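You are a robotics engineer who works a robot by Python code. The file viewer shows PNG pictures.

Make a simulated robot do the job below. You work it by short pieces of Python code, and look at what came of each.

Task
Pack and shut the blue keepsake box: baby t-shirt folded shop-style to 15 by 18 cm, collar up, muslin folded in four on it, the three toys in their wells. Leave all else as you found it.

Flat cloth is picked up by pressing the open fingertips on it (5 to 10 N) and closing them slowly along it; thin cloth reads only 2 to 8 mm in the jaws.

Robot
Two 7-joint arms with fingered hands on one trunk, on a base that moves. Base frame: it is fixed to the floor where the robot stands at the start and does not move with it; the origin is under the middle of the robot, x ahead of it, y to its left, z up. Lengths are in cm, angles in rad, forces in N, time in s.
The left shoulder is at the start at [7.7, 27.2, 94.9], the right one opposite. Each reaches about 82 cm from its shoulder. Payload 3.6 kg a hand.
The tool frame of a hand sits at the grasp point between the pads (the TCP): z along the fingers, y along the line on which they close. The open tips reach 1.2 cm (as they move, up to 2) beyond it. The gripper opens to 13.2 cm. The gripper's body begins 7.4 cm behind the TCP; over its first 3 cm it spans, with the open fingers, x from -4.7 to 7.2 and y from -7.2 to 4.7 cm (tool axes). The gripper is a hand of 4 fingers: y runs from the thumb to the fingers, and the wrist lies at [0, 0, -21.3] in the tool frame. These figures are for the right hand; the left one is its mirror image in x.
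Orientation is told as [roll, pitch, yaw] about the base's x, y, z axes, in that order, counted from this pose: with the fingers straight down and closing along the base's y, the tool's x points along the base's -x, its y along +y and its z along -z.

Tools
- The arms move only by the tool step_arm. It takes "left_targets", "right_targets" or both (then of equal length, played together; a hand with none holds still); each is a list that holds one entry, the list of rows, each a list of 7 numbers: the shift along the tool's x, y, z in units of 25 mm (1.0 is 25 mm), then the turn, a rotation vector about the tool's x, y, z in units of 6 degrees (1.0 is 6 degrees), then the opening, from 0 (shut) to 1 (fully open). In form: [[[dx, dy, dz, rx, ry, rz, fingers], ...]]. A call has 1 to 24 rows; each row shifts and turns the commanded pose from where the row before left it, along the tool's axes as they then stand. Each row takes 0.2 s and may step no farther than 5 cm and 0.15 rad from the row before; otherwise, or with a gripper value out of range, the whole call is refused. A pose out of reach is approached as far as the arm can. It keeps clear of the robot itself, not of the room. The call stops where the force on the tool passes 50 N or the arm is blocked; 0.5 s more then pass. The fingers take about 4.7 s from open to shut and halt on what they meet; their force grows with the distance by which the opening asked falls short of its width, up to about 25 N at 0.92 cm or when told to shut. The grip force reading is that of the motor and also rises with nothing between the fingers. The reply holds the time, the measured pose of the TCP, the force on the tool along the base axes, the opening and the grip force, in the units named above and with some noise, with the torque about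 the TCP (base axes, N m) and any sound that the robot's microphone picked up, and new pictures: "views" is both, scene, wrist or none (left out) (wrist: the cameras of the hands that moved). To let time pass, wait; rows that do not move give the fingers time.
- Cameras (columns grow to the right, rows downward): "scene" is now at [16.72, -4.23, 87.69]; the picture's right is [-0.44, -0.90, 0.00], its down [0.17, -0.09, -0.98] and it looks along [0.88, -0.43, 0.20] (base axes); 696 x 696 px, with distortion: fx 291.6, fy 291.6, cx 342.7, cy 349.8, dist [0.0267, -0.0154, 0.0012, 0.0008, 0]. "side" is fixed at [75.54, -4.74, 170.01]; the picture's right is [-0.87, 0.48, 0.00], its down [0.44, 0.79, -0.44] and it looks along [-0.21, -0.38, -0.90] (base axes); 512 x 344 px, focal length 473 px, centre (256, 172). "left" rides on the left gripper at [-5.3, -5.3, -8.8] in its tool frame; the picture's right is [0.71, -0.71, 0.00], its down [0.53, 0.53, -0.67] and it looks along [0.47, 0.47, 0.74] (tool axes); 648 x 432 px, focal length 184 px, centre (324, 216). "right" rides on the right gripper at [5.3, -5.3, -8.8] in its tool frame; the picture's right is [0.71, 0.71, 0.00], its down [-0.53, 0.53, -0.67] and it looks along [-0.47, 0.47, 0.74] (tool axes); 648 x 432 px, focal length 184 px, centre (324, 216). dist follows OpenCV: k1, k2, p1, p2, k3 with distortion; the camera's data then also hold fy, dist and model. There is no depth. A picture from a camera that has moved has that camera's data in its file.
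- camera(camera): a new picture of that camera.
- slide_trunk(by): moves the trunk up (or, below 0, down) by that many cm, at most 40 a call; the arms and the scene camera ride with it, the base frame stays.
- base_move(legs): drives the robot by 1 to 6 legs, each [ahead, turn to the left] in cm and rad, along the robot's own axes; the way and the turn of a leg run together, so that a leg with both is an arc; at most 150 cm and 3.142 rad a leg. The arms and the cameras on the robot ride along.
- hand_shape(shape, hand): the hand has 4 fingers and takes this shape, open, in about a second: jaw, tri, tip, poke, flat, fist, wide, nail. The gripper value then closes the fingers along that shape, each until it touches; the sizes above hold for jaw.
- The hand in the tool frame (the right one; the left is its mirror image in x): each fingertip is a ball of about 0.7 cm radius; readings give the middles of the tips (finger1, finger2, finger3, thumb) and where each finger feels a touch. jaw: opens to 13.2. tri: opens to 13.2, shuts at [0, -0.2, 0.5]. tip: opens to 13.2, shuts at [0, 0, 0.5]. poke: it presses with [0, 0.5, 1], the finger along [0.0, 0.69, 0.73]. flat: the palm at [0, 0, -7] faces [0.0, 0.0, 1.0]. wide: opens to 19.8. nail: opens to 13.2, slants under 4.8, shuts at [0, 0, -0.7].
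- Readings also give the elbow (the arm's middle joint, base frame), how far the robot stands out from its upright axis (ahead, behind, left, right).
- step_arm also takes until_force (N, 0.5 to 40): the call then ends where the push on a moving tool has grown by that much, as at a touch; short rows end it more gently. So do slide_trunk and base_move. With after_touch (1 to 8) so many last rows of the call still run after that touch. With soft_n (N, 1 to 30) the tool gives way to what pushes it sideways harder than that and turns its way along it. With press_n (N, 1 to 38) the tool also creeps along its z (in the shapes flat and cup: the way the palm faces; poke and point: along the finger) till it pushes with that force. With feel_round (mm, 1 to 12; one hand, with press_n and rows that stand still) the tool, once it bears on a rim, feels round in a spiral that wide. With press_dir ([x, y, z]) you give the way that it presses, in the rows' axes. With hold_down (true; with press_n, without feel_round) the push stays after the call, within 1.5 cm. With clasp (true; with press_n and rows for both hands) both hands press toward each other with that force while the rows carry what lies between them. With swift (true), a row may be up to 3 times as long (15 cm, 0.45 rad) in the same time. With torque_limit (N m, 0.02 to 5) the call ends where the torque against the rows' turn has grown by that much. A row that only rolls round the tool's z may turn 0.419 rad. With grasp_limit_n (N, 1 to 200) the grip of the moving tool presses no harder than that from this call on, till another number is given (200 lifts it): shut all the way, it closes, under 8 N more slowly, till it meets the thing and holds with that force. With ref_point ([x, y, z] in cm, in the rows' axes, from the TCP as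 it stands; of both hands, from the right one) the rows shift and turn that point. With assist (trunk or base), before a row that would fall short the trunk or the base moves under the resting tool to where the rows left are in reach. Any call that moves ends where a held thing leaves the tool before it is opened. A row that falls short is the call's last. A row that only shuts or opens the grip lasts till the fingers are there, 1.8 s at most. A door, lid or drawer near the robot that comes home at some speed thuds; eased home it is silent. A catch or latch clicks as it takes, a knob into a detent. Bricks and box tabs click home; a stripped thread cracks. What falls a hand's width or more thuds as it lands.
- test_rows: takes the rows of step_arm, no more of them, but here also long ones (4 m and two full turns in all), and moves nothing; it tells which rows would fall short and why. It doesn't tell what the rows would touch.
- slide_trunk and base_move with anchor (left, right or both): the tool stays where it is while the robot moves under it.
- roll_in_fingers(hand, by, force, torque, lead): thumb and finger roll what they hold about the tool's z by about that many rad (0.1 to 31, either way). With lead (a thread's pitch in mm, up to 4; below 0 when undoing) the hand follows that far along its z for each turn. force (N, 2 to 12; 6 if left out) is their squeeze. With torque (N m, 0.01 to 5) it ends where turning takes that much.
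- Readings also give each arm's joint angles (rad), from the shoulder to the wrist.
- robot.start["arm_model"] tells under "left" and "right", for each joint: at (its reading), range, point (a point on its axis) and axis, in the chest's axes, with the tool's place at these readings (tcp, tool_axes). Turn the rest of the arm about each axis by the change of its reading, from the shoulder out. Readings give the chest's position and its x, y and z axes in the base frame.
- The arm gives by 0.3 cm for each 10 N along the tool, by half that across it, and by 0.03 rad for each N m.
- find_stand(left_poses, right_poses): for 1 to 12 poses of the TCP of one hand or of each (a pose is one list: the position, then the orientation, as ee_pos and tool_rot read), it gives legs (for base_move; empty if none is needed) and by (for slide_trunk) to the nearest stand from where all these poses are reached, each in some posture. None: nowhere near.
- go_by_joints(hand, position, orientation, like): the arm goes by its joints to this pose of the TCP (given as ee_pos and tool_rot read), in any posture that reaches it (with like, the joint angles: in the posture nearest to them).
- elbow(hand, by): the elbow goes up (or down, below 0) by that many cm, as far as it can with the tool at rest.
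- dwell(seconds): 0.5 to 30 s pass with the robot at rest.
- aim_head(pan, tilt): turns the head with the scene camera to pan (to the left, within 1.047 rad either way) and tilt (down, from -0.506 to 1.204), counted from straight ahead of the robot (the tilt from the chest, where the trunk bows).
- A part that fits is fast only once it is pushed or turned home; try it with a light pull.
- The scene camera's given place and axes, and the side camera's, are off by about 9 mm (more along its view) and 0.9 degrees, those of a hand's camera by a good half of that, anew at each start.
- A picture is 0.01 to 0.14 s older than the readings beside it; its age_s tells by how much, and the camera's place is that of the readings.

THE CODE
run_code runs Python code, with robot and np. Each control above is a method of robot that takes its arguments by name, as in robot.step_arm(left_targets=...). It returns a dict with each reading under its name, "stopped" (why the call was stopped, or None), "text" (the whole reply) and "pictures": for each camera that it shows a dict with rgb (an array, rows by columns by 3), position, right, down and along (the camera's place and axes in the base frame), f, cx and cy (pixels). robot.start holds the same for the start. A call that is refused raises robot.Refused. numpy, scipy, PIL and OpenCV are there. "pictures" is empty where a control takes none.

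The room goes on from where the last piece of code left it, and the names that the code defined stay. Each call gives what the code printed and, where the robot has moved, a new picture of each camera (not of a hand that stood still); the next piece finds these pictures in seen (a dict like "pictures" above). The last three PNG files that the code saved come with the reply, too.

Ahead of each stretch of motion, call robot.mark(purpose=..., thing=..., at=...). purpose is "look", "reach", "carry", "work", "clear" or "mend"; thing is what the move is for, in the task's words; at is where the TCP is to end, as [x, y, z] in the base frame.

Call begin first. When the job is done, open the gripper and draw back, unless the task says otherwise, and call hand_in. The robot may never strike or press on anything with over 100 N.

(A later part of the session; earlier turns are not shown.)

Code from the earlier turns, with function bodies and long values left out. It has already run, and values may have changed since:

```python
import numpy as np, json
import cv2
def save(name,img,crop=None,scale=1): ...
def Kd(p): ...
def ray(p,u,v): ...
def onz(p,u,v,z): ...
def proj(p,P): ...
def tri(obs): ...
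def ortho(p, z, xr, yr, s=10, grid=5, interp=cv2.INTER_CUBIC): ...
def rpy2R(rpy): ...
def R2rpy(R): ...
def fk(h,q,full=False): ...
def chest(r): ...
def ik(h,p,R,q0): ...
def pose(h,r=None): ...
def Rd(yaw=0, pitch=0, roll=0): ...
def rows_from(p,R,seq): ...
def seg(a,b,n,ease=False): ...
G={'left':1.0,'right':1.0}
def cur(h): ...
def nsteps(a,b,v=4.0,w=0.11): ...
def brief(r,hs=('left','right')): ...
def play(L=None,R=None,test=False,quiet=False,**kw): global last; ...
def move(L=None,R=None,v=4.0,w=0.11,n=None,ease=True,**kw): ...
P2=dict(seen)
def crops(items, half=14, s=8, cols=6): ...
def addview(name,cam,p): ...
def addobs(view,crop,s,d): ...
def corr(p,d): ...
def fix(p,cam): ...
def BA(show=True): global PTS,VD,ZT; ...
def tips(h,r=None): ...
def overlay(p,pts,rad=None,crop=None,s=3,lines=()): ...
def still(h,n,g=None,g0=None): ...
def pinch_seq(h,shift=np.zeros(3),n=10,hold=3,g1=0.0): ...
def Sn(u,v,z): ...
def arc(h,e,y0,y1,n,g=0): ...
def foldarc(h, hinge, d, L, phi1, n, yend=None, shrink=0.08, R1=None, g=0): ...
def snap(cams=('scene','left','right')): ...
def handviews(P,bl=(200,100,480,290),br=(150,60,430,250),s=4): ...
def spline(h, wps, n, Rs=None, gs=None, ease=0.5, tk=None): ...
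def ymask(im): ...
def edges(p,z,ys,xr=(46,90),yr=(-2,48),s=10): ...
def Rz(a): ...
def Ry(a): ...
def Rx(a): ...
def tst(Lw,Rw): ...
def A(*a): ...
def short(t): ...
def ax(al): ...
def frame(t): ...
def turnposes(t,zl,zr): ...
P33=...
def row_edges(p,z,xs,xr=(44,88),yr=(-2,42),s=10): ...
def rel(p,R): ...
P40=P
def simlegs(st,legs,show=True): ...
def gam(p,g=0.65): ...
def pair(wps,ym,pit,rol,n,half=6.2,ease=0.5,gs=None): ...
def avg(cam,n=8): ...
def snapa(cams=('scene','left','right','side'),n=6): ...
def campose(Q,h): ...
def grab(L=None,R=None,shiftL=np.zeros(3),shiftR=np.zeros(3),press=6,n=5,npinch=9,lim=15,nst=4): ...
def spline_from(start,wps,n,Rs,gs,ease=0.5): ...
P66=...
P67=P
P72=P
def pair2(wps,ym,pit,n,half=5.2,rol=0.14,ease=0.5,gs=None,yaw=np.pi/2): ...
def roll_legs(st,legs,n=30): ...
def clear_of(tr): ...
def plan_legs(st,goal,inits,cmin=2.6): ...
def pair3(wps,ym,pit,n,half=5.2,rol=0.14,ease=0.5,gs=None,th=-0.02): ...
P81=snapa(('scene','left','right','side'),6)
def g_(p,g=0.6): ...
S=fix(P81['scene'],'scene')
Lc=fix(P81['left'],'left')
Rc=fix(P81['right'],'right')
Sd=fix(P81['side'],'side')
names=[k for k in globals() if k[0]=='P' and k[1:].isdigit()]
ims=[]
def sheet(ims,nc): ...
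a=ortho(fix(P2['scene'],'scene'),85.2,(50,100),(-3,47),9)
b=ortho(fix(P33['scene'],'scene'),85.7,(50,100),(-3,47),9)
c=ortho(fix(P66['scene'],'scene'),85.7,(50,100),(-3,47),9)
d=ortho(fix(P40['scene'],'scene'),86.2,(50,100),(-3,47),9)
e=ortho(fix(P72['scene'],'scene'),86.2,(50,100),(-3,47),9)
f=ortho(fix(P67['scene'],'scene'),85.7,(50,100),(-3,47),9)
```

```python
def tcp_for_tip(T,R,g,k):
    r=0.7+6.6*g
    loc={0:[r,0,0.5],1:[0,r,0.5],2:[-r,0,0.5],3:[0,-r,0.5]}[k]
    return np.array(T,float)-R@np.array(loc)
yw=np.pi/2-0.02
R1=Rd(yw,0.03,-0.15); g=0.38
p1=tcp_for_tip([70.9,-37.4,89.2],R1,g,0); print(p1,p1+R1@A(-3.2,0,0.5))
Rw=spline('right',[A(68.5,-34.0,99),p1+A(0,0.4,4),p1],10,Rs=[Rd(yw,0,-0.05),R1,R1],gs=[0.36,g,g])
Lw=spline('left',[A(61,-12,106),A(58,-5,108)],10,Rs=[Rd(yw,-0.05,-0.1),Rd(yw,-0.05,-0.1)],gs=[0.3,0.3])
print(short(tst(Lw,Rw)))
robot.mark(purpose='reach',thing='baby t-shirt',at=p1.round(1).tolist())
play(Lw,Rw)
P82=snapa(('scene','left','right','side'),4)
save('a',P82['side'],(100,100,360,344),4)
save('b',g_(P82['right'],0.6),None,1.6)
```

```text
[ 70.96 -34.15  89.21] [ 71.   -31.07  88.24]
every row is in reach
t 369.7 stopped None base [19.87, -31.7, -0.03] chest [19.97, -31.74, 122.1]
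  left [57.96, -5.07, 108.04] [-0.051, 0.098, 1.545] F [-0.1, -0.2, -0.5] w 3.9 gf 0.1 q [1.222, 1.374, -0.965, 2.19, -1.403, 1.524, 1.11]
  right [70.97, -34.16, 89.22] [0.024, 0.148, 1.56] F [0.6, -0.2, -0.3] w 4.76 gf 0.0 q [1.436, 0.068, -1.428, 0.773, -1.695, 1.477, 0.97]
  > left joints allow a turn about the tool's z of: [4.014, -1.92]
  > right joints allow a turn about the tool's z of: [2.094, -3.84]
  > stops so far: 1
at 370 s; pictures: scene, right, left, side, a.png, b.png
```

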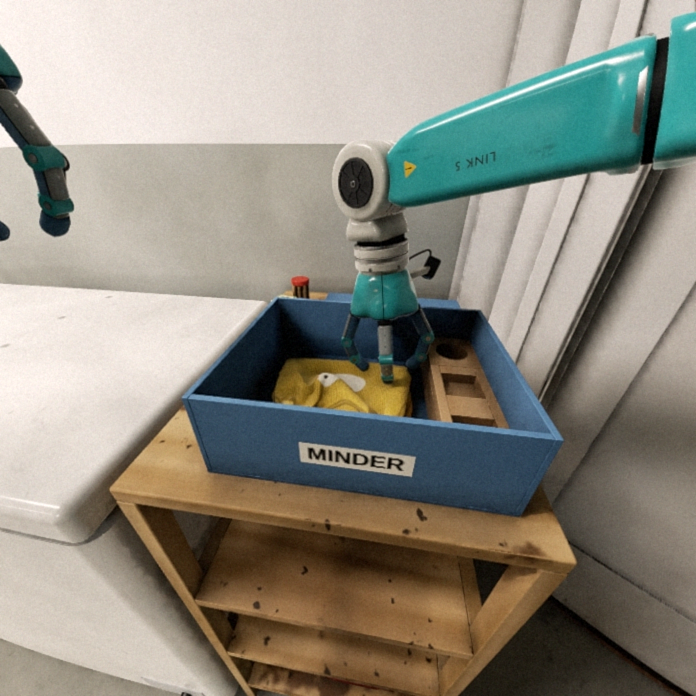

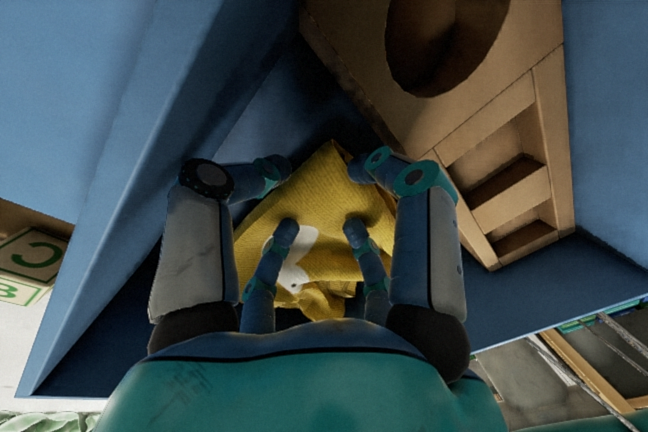

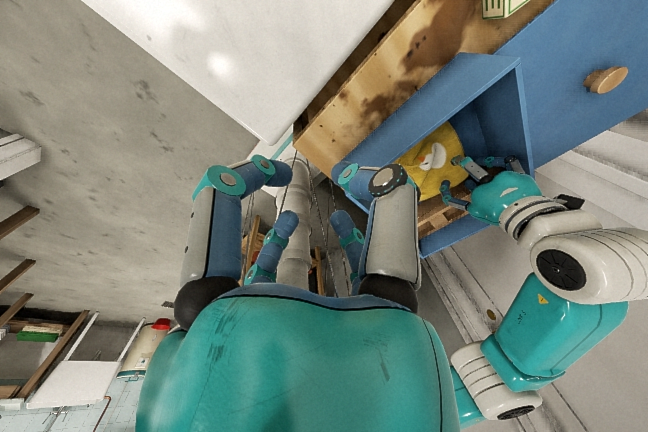

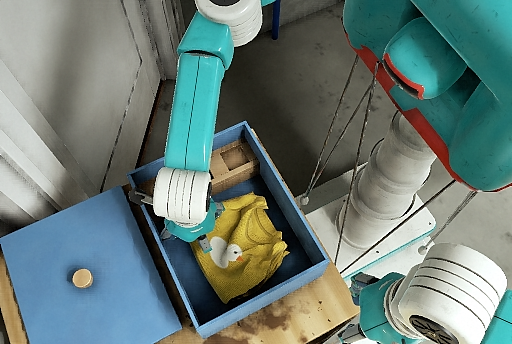

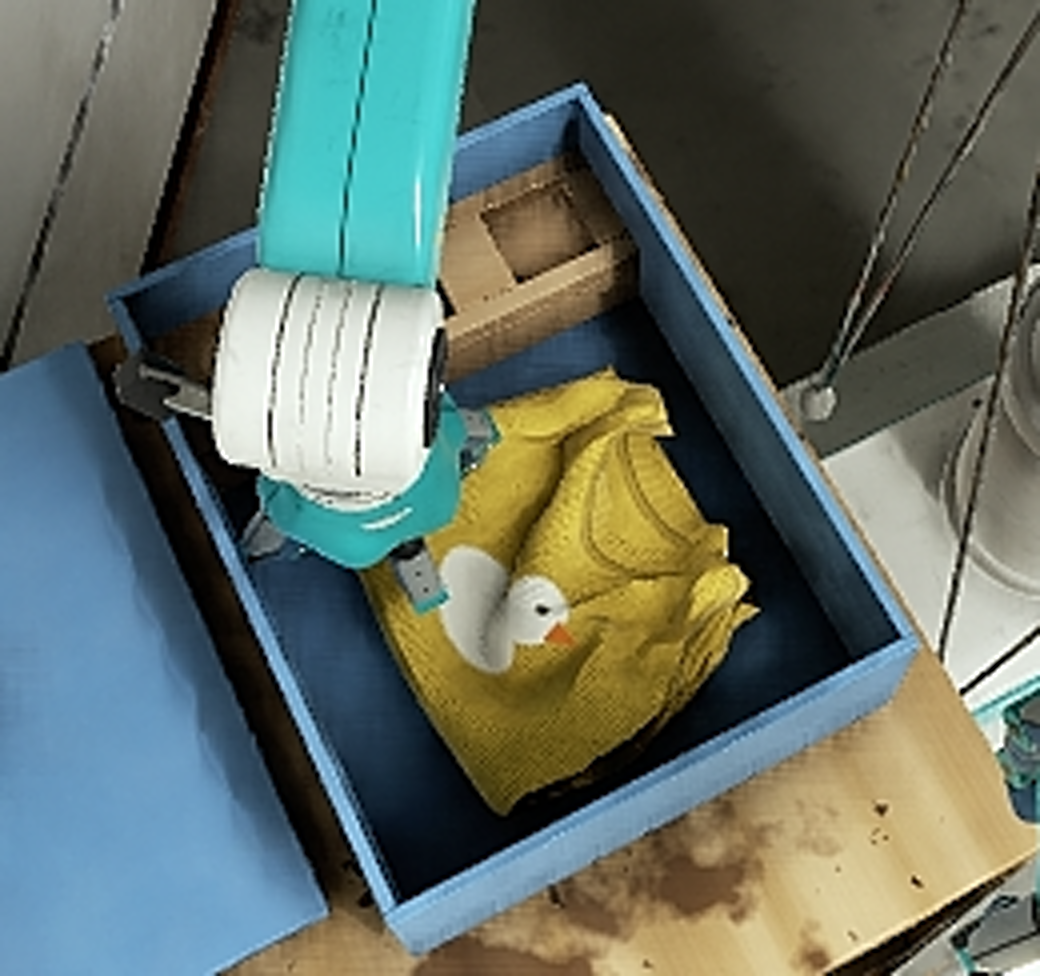

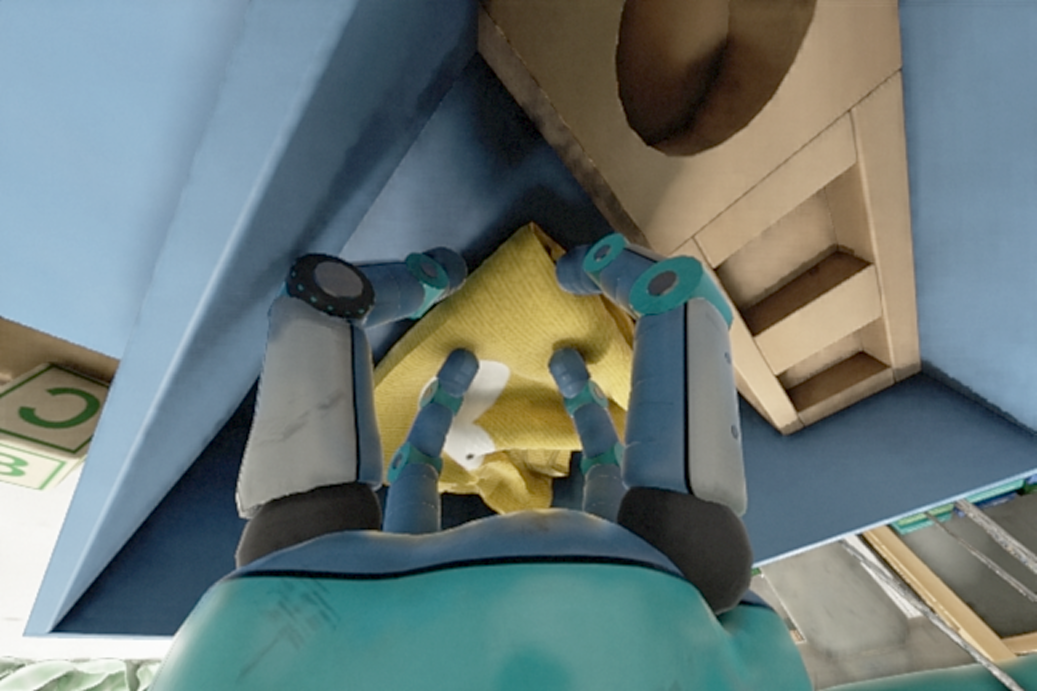

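```python
robot.mark(purpose='work',thing='baby t-shirt',at=[70.8,-32,87.2])
p,R,g=cur('right')
move(R=(A(70.6,-34.0,87.35),Rd(yw,0.0,-0.12),g),n=3,until_force=4)
p,R,g=cur('right')
move(R=(p+A(0,2.3,0),R,g),n=4,press_n=2)
P83=snapa(('scene','left','right','side'),4)
save('a',P83['side'],(100,100,360,344),4)
save('b',g_(P83['right'],0.6),None,1.6)
```

```text
t 370.9 stopped None base [19.87, -31.7, -0.03] chest [19.95, -31.72, 122.1]
  right [70.57, -33.97, 87.38] [0.0, 0.122, 1.548] F [0.4, -0.5, 0.7] w 4.76 gf 0.0 q [1.401, 0.084, -1.443, 0.824, -1.723, 1.417, 1.016]
  > right joints allow a turn about the tool's z of: [1.92, -4.014]
  > stops so far: 1
t 372.1 stopped None base [19.87, -31.7, -0.03] chest [19.94, -31.72, 122.1]
  right [70.57, -31.72, 87.2] [0.0, 0.122, 1.55] F [0.3, -1.0, 1.0] w 4.82 gf 0.1 q [1.417, -0.014, -1.438, 0.684, -1.714, 1.414, 0.976]
  > right joints allow a turn about the tool's z of: [1.92, -3.84]
  > stops so far: 1
at 372 s; pictures: scene, right, side, a.png, b.png
```

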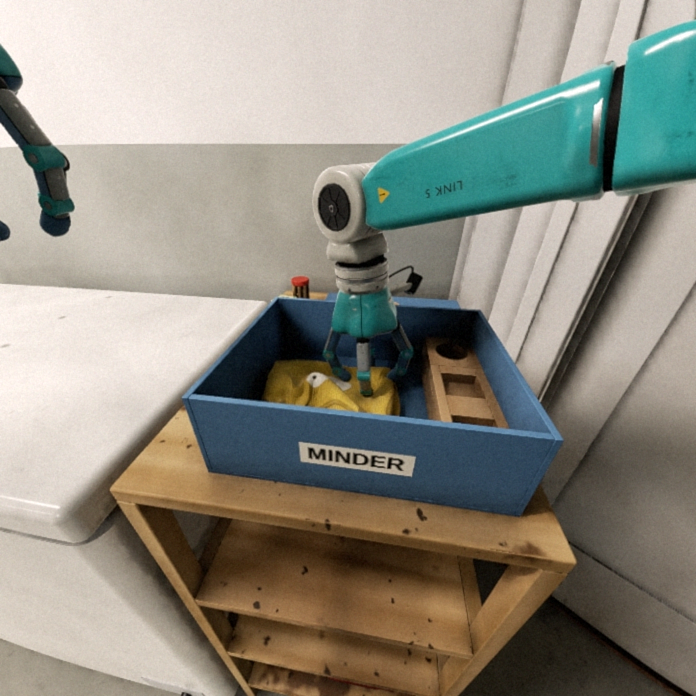

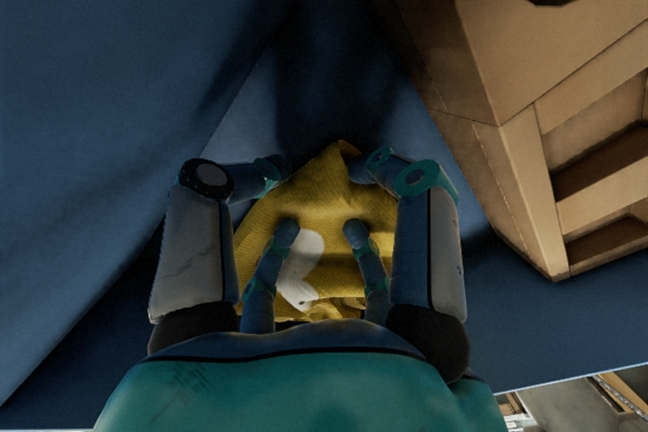

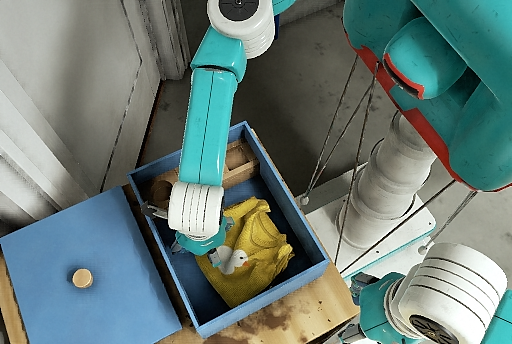

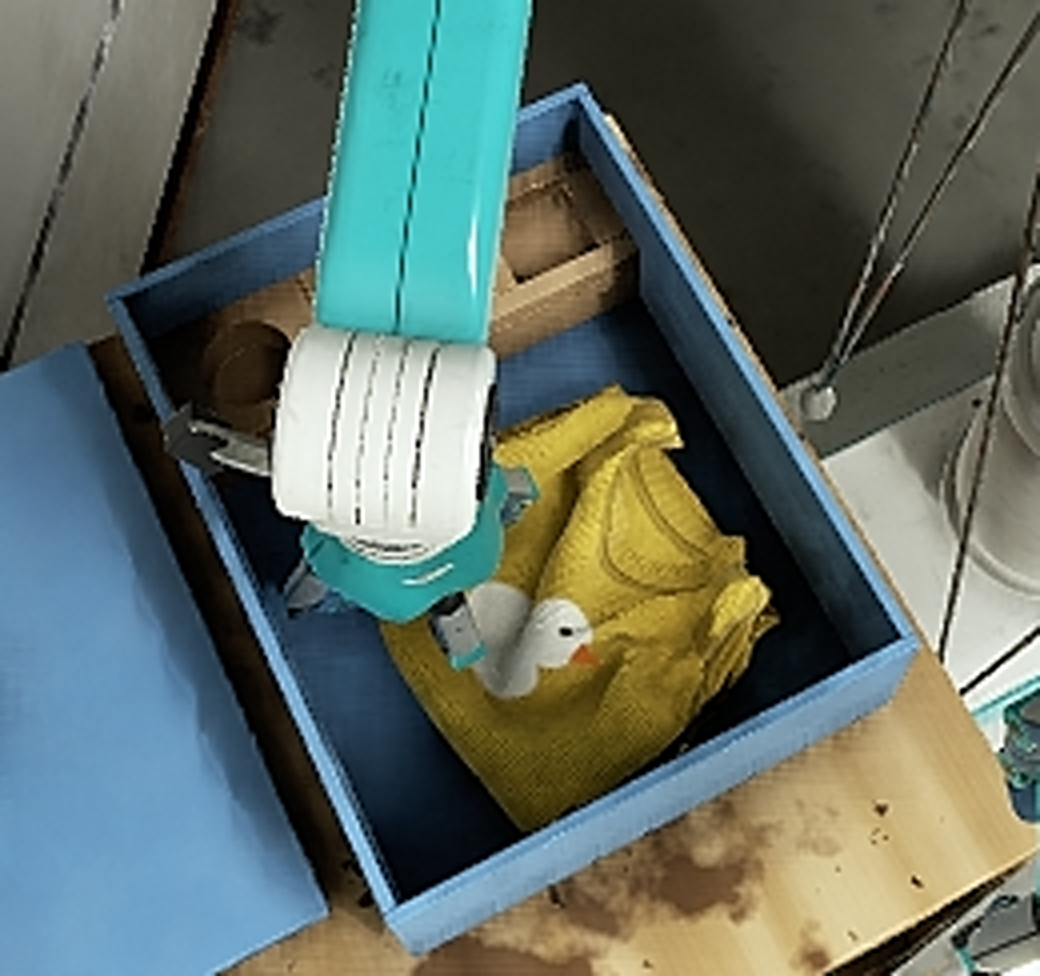

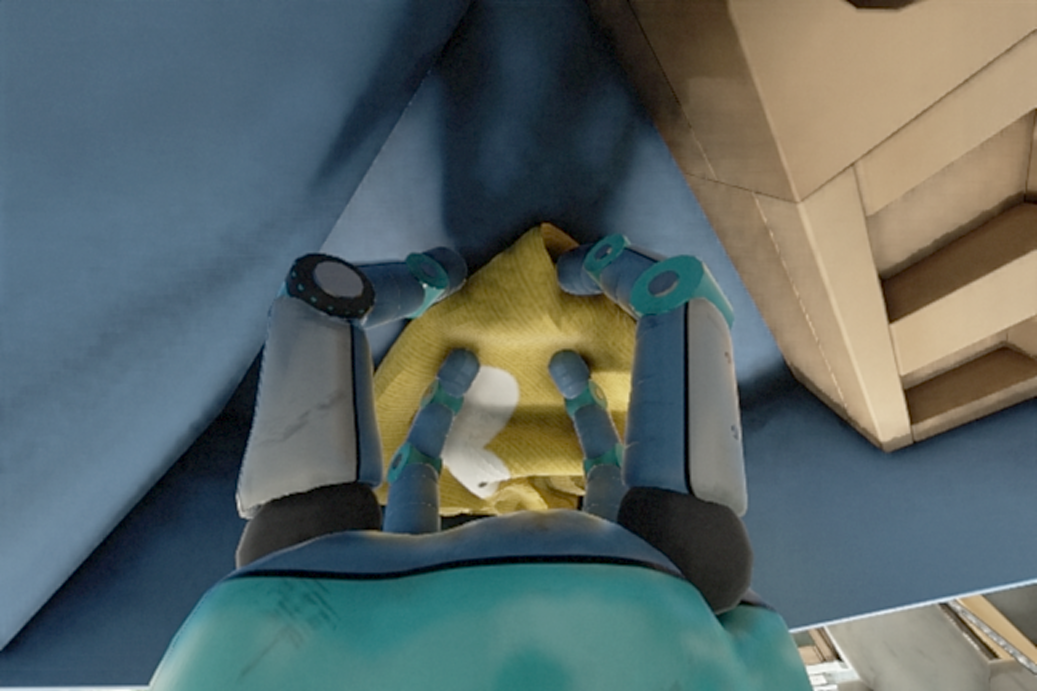

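```python
robot.mark(purpose='reach',thing='baby t-shirt',at=[70.8,-35.5,88])
p,R,g=cur('right')
Rw=spline('right',[p+A(0,0,2.5),A(69.8,-32.0,95)],14,Rs=[Rd(yw-0.1,0,-0.12),Rd(0,-0.12,-0.12)],gs=[g,g],tk=[0.15,1],ease=0.2)
print(short(tst(None,Rw)))
play(None,Rw)
last=robot.hand_shape(shape='poke',hand='right'); G['right']=1.0
brief(last,('right',)); print(last['right_fingertips'])
P84=snapa(('scene','left','right','side'),4)
save('a',P84['side'],(100,100,360,344),4)
save('b',g_(P84['scene'],0.7),(250,200,500,450),4)
```

```text
every row is in reach
t 375.4 stopped None base [19.87, -31.7, -0.03] chest [19.95, -31.75, 122.1]
  right [69.8, -32.12, 94.9] [-0.117, -0.127, -0.009] F [0.7, 0.1, -0.7] w 4.86 gf 0.1 q [1.492, 0.187, -1.372, 1.127, -1.799, 1.503, 2.794]
  > right joints allow a turn about the tool's z of: [0.175, -5.76]
  > stops so far: 1
t 377.0 stopped None base [19.87, -31.7, -0.03] chest [19.96, -31.73, 122.1]
  right [69.79, -32.1, 94.9] [-0.117, -0.126, -0.005] F [0.5, -0.1, -0.6] w 0.0 gf 0.1 q [1.492, 0.187, -1.372, 1.126, -1.798, 1.503, 2.791]
  > stops so far: 1
[[1.82, -0.04, -2.46], [0.06, 1.82, -2.42], [-1.78, -0.01, -2.49], [0.04, 0.08, 0.48]]
at 377 s; pictures: scene, right, side, a.png, b.png
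```

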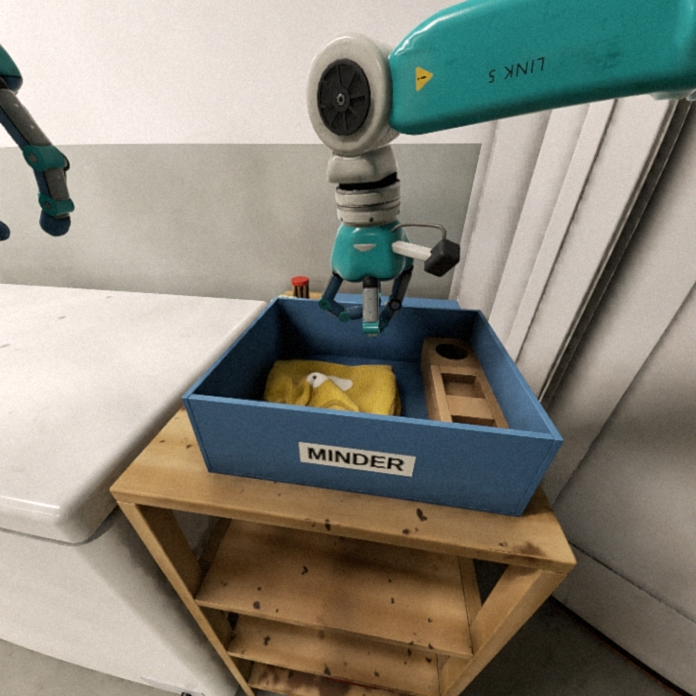

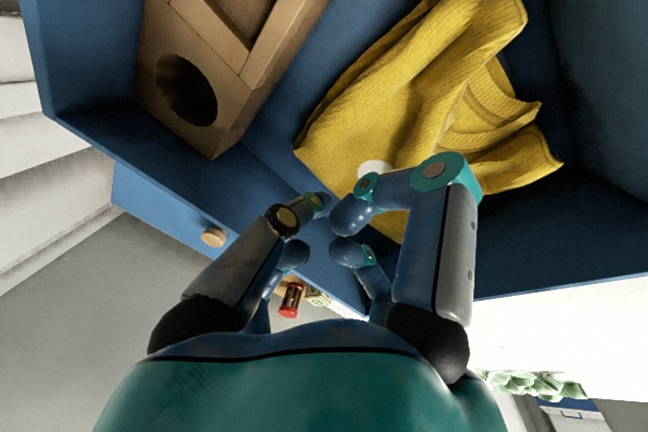

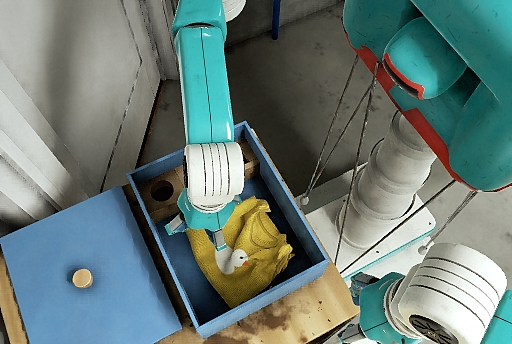

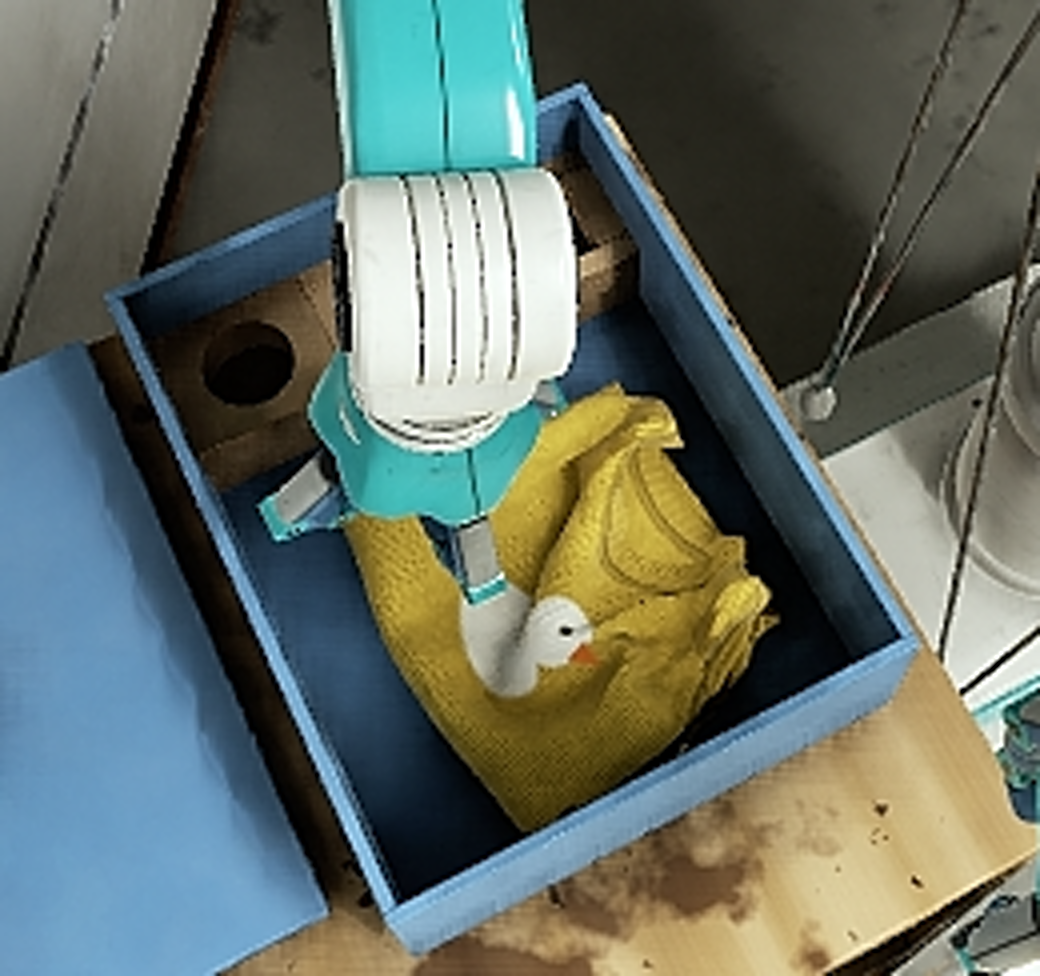

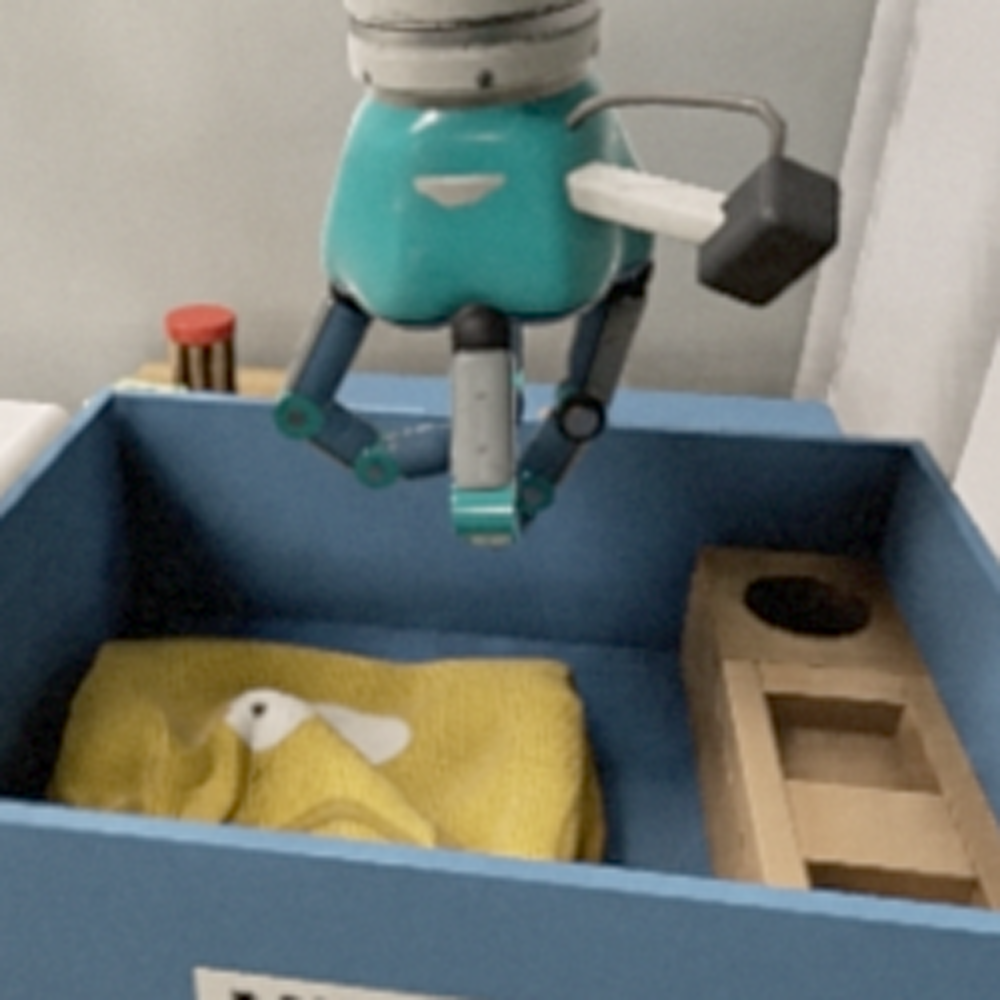

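```python
S=fix(P84['scene'],'scene');Rc=fix(P84['right'],'right')
print(tri([(S,391,367),(Rc,294,152)]))
def tipp(T,R): return np.array(T,float)-R@A(0,0.05,0.5)
Ra=Rd(-0.05,-0.1,-0.14);Rb=Rd(-0.05,-0.1,-0.12);Rc_=Rd(-0.05,-0.1,0.2)
robot.mark(purpose='work',thing='baby t-shirt',at=[70.7,-31.7,87])
Rw=spline('right',[tipp((70.6,-35.7,90.5),Ra),tipp((70.6,-36.0,86.5),Rb)],7,Rs=[Ra,Rb],gs=[1,1])
print(short(tst(None,Rw)))
play(None,Rw,until_force=5)
Rw=spline('right',[tipp((70.7,-33.8,86.4),Rd(-0.05,-0.1,0.1)),tipp((70.8,-31.6,86.4),Rc_)],9,Rs=[Rd(-0.05,-0.1,0.1),Rc_],gs=[1,1])
play(None,Rw,until_force=4)
P85=snapa(('scene','left','right','side'),4)
save('a',P85['side'],(100,100,360,344),4)
save('b',g_(P85['scene'],0.7),(230,250,480,450),4)
save('c',g_(P85['right'],0.6),None,1.6)
```

```text
(array([ 72.57, -34.75,  87.15]), [0.05, 0.05])
every row is in reach
t 381.1 stopped None base [19.87, -31.7, -0.03] chest [19.97, -31.74, 122.1]
  right [70.55, -36.02, 87.02] [-0.12, -0.1, -0.047] F [0.5, 0.1, -0.4] w 0.0 gf 0.1 q [1.358, 0.201, -1.44, 1.054, -1.855, 1.391, 2.749]
  > right joints allow a turn about the tool's z of: [0.524, -5.76]
  > stops so far: 1
t 383.4 stopped None base [19.87, -31.7, -0.03] chest [19.96, -31.73, 122.1]
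  right [70.78, -31.75, 86.86] [0.204, -0.087, -0.05] F [0.1, -0.1, -0.6] w 0.0 gf 0.0 q [1.265, 0.262, -1.325, 1.126, -1.822, 1.166, 2.681]
  > right joints allow a turn about the tool's z of: [0.349, -5.585]
  > stops so far: 1
at 384 s; pictures: scene, right, side, a.png, b.png, c.png
```

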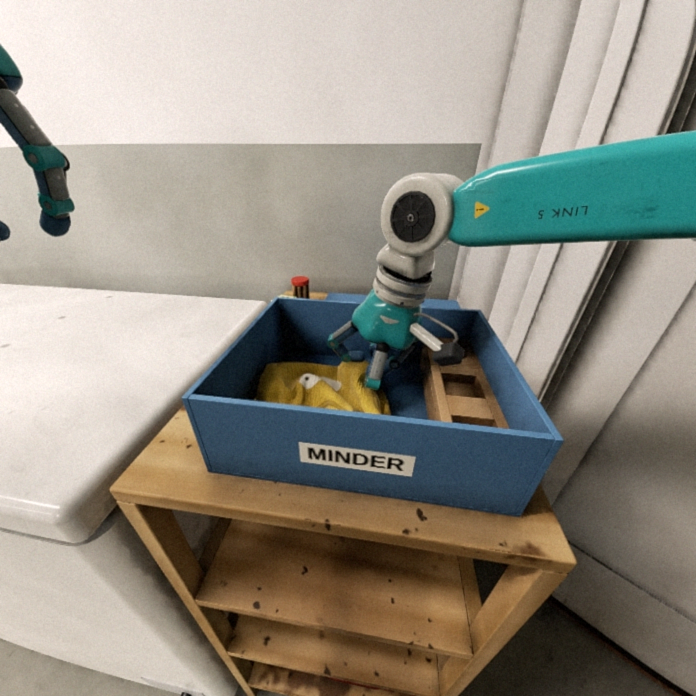

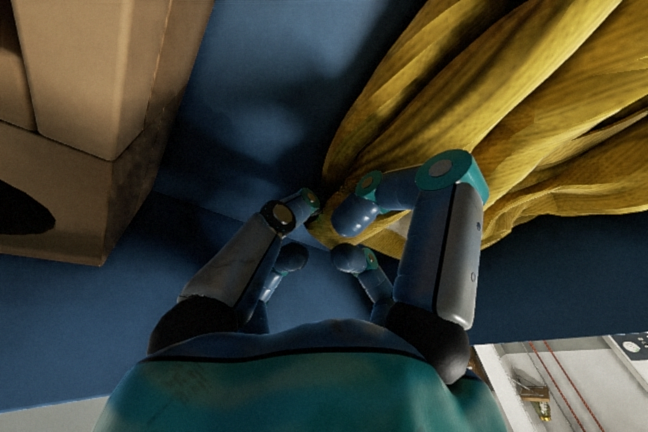

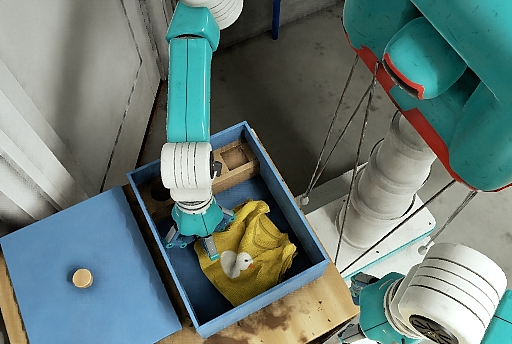

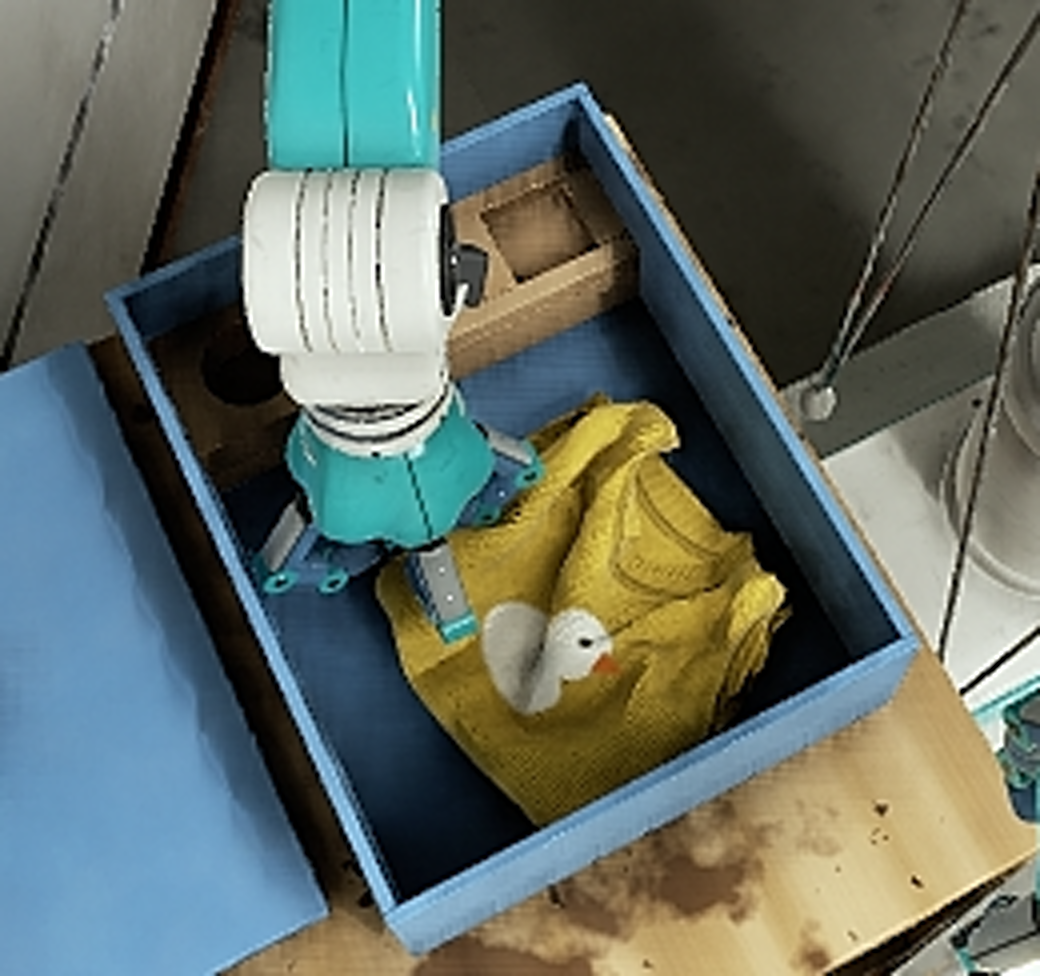

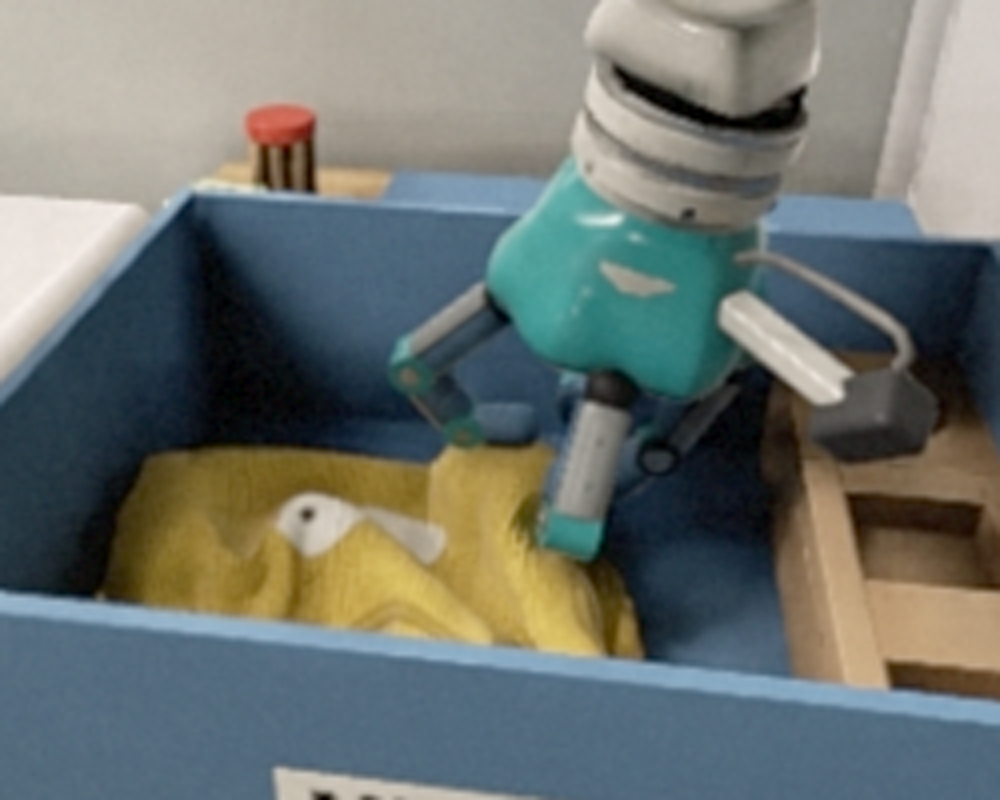

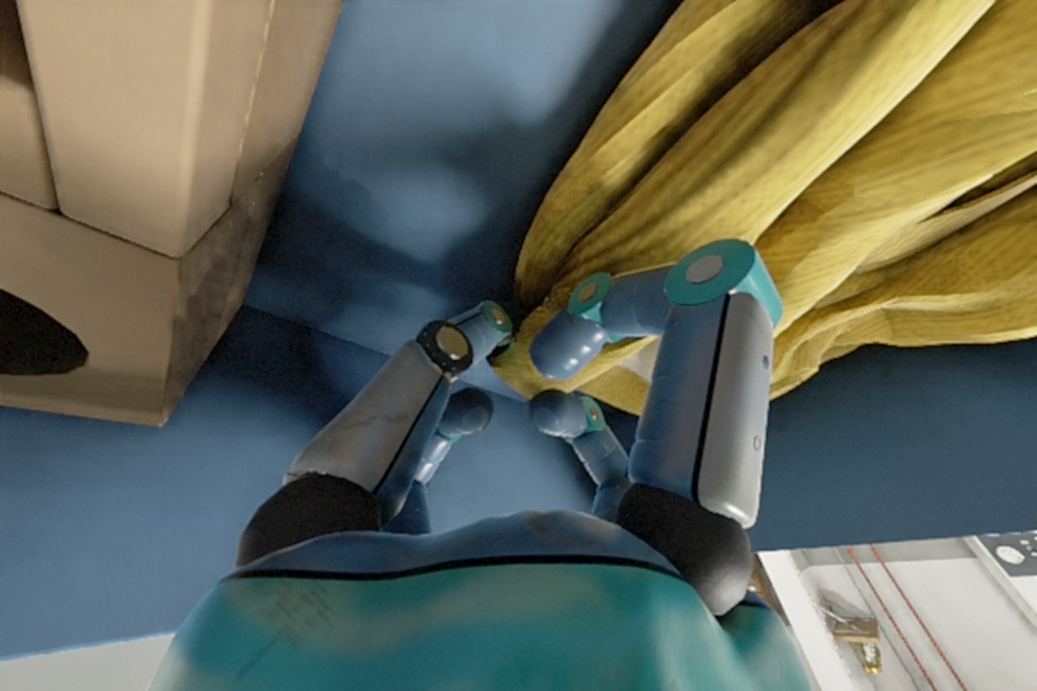

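```python
Ra=Rd(-0.05,-0.1,-0.05);Rb=Rd(-0.05,-0.1,-0.12)
robot.mark(purpose='clear',thing='baby t-shirt',at=[69,-36,93])
Rw=spline('right',[tipp((70.7,-34.6,87.0),Ra),tipp((70.3,-35.6,89.5),Rb),tipp((69.0,-36.0,94),Rb)],8,Rs=[Ra,Rb,Rb],gs=[1,1,1])
play(None,Rw)
P86=snapa(('scene','left','right','side'),4)
save('a',P86['side'],(100,100,360,344),4)
save('b',g_(P86['scene'],0.7),(230,250,480,450),4)
save('c',g_(P86['right'],0.6),None,1.6)
```

```text
t 385.7 stopped None base [19.87, -31.7, -0.03] chest [19.96, -31.74, 122.1]
  right [68.87, -36.05, 94.52] [-0.108, -0.11, -0.056] F [0.8, -0.1, -0.7] w 0.0 gf 0.1 q [1.45, 0.321, -1.374, 1.295, -1.796, 1.51, 2.868]
  > right joints allow a turn about the tool's z of: [0.175, -5.76]
  > stops so far: 1
at 386 s; pictures: scene, right, side, a.png, b.png, c.png
```

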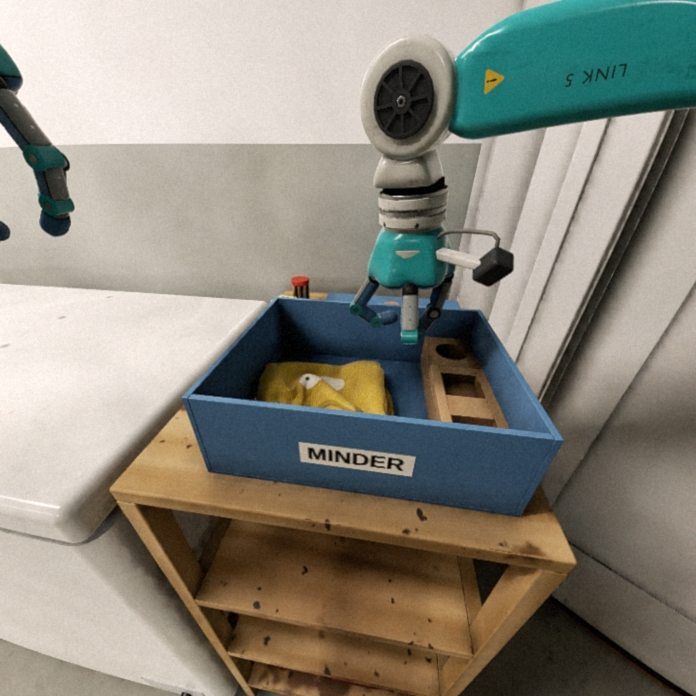

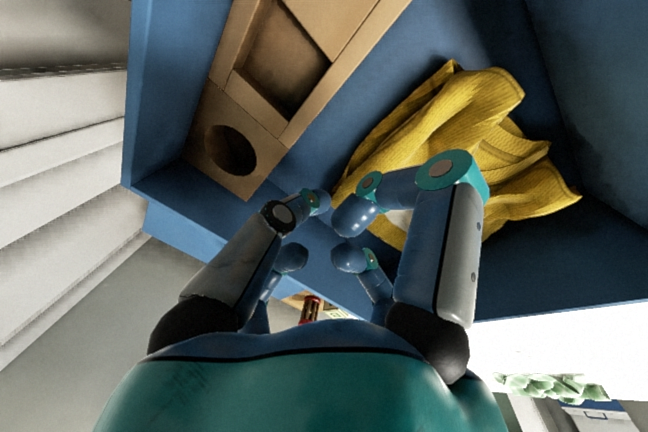

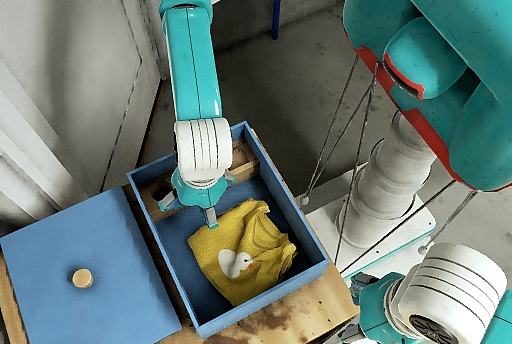

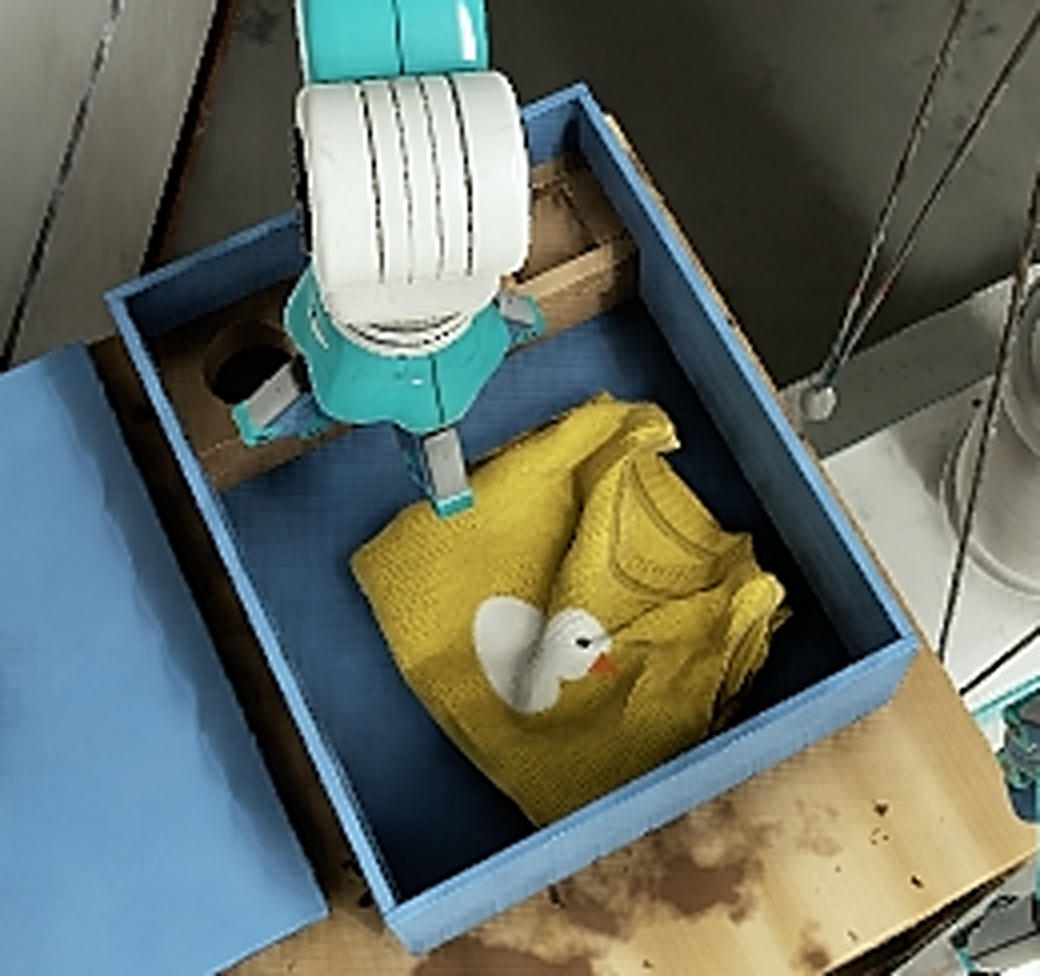

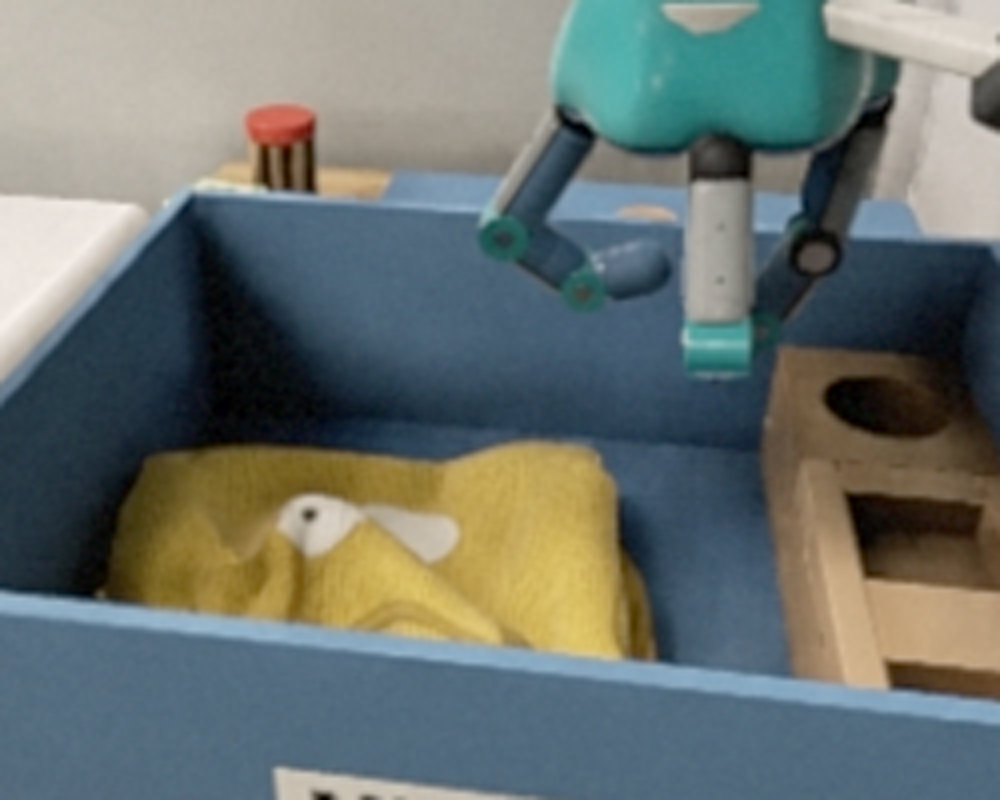

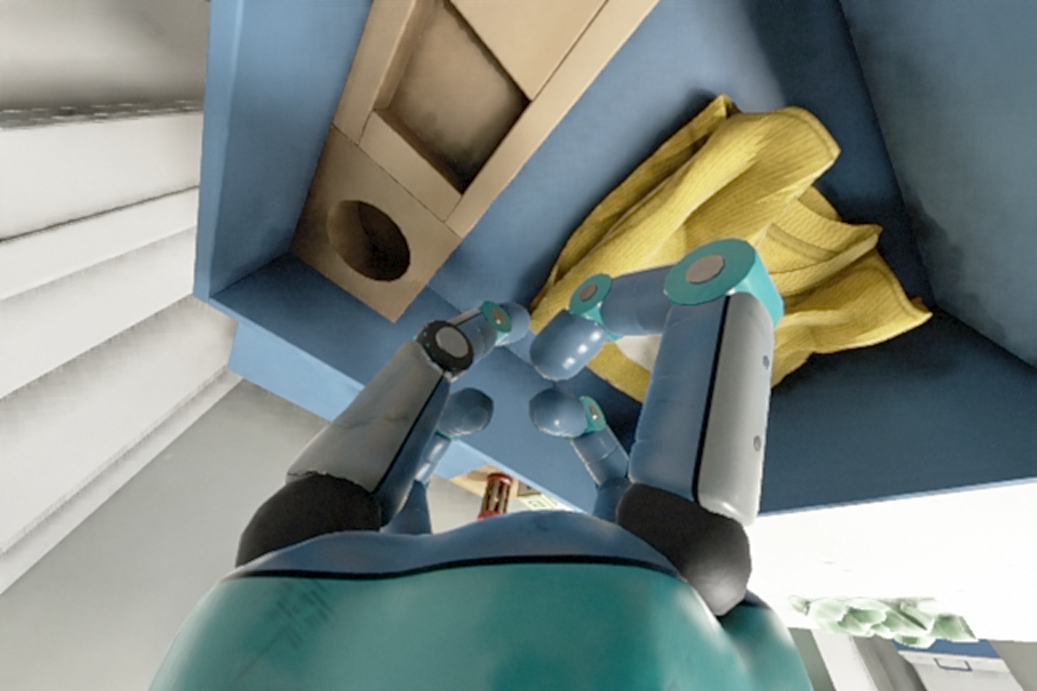

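```python
S=fix(gam(P86['scene'],0.7),'scene');Rc=fix(gam(P86['right'],0.6),'right');Sd=fix(gam(P86['side'],0.7),'side');Lc=fix(gam(P86['left'],0.6),'left')
print('R crease',tri([(S,380,365),(Rc,332,193),(Sd,187.5,240)]))
print('L crease',tri([(S,266,365),(Sd,234,307)]))
print('R hem',tri([(Rc,453,59),(Sd,251,198)]))
print('R shoulder',tri([(Rc,525,95),(Sd,270,211)]))
print('L shoulder',tri([(Rc,582,197),(Sd,296,248)]))
print('L collar pt',tri([(Rc,551,142),(Sd,288,233.5)]))
print('duck eye',tri([(S,307.5,378.5),(Sd,246,260.5)]))
save('a',np.hstack([ortho(Sd,87,(52,80),(-42,-14),20,grid=2),ortho(Rc,86,(52,80),(-42,-14),20,grid=2)]))
```

```text
R crease (array([ 72.96, -33.02,  86.62]), [0.42, 0.68, 0.37])
L crease (array([ 71.09, -17.5 ,  87.29]), [0.83, 0.83])
R hem (array([ 58.88, -34.83,  86.28]), [0.24, 0.24])
R shoulder (array([ 57.25, -30.37,  87.77]), [0.33, 0.33])
L shoulder (array([ 57.17, -21.59,  89.56]), [0.22, 0.22])
L collar pt (array([ 56.5 , -25.2 ,  86.86]), [0.15, 0.15])
duck eye (array([ 66.06, -23.98,  88.95]), [0.02, 0.02])
at 386 s; pictures: a.png
```

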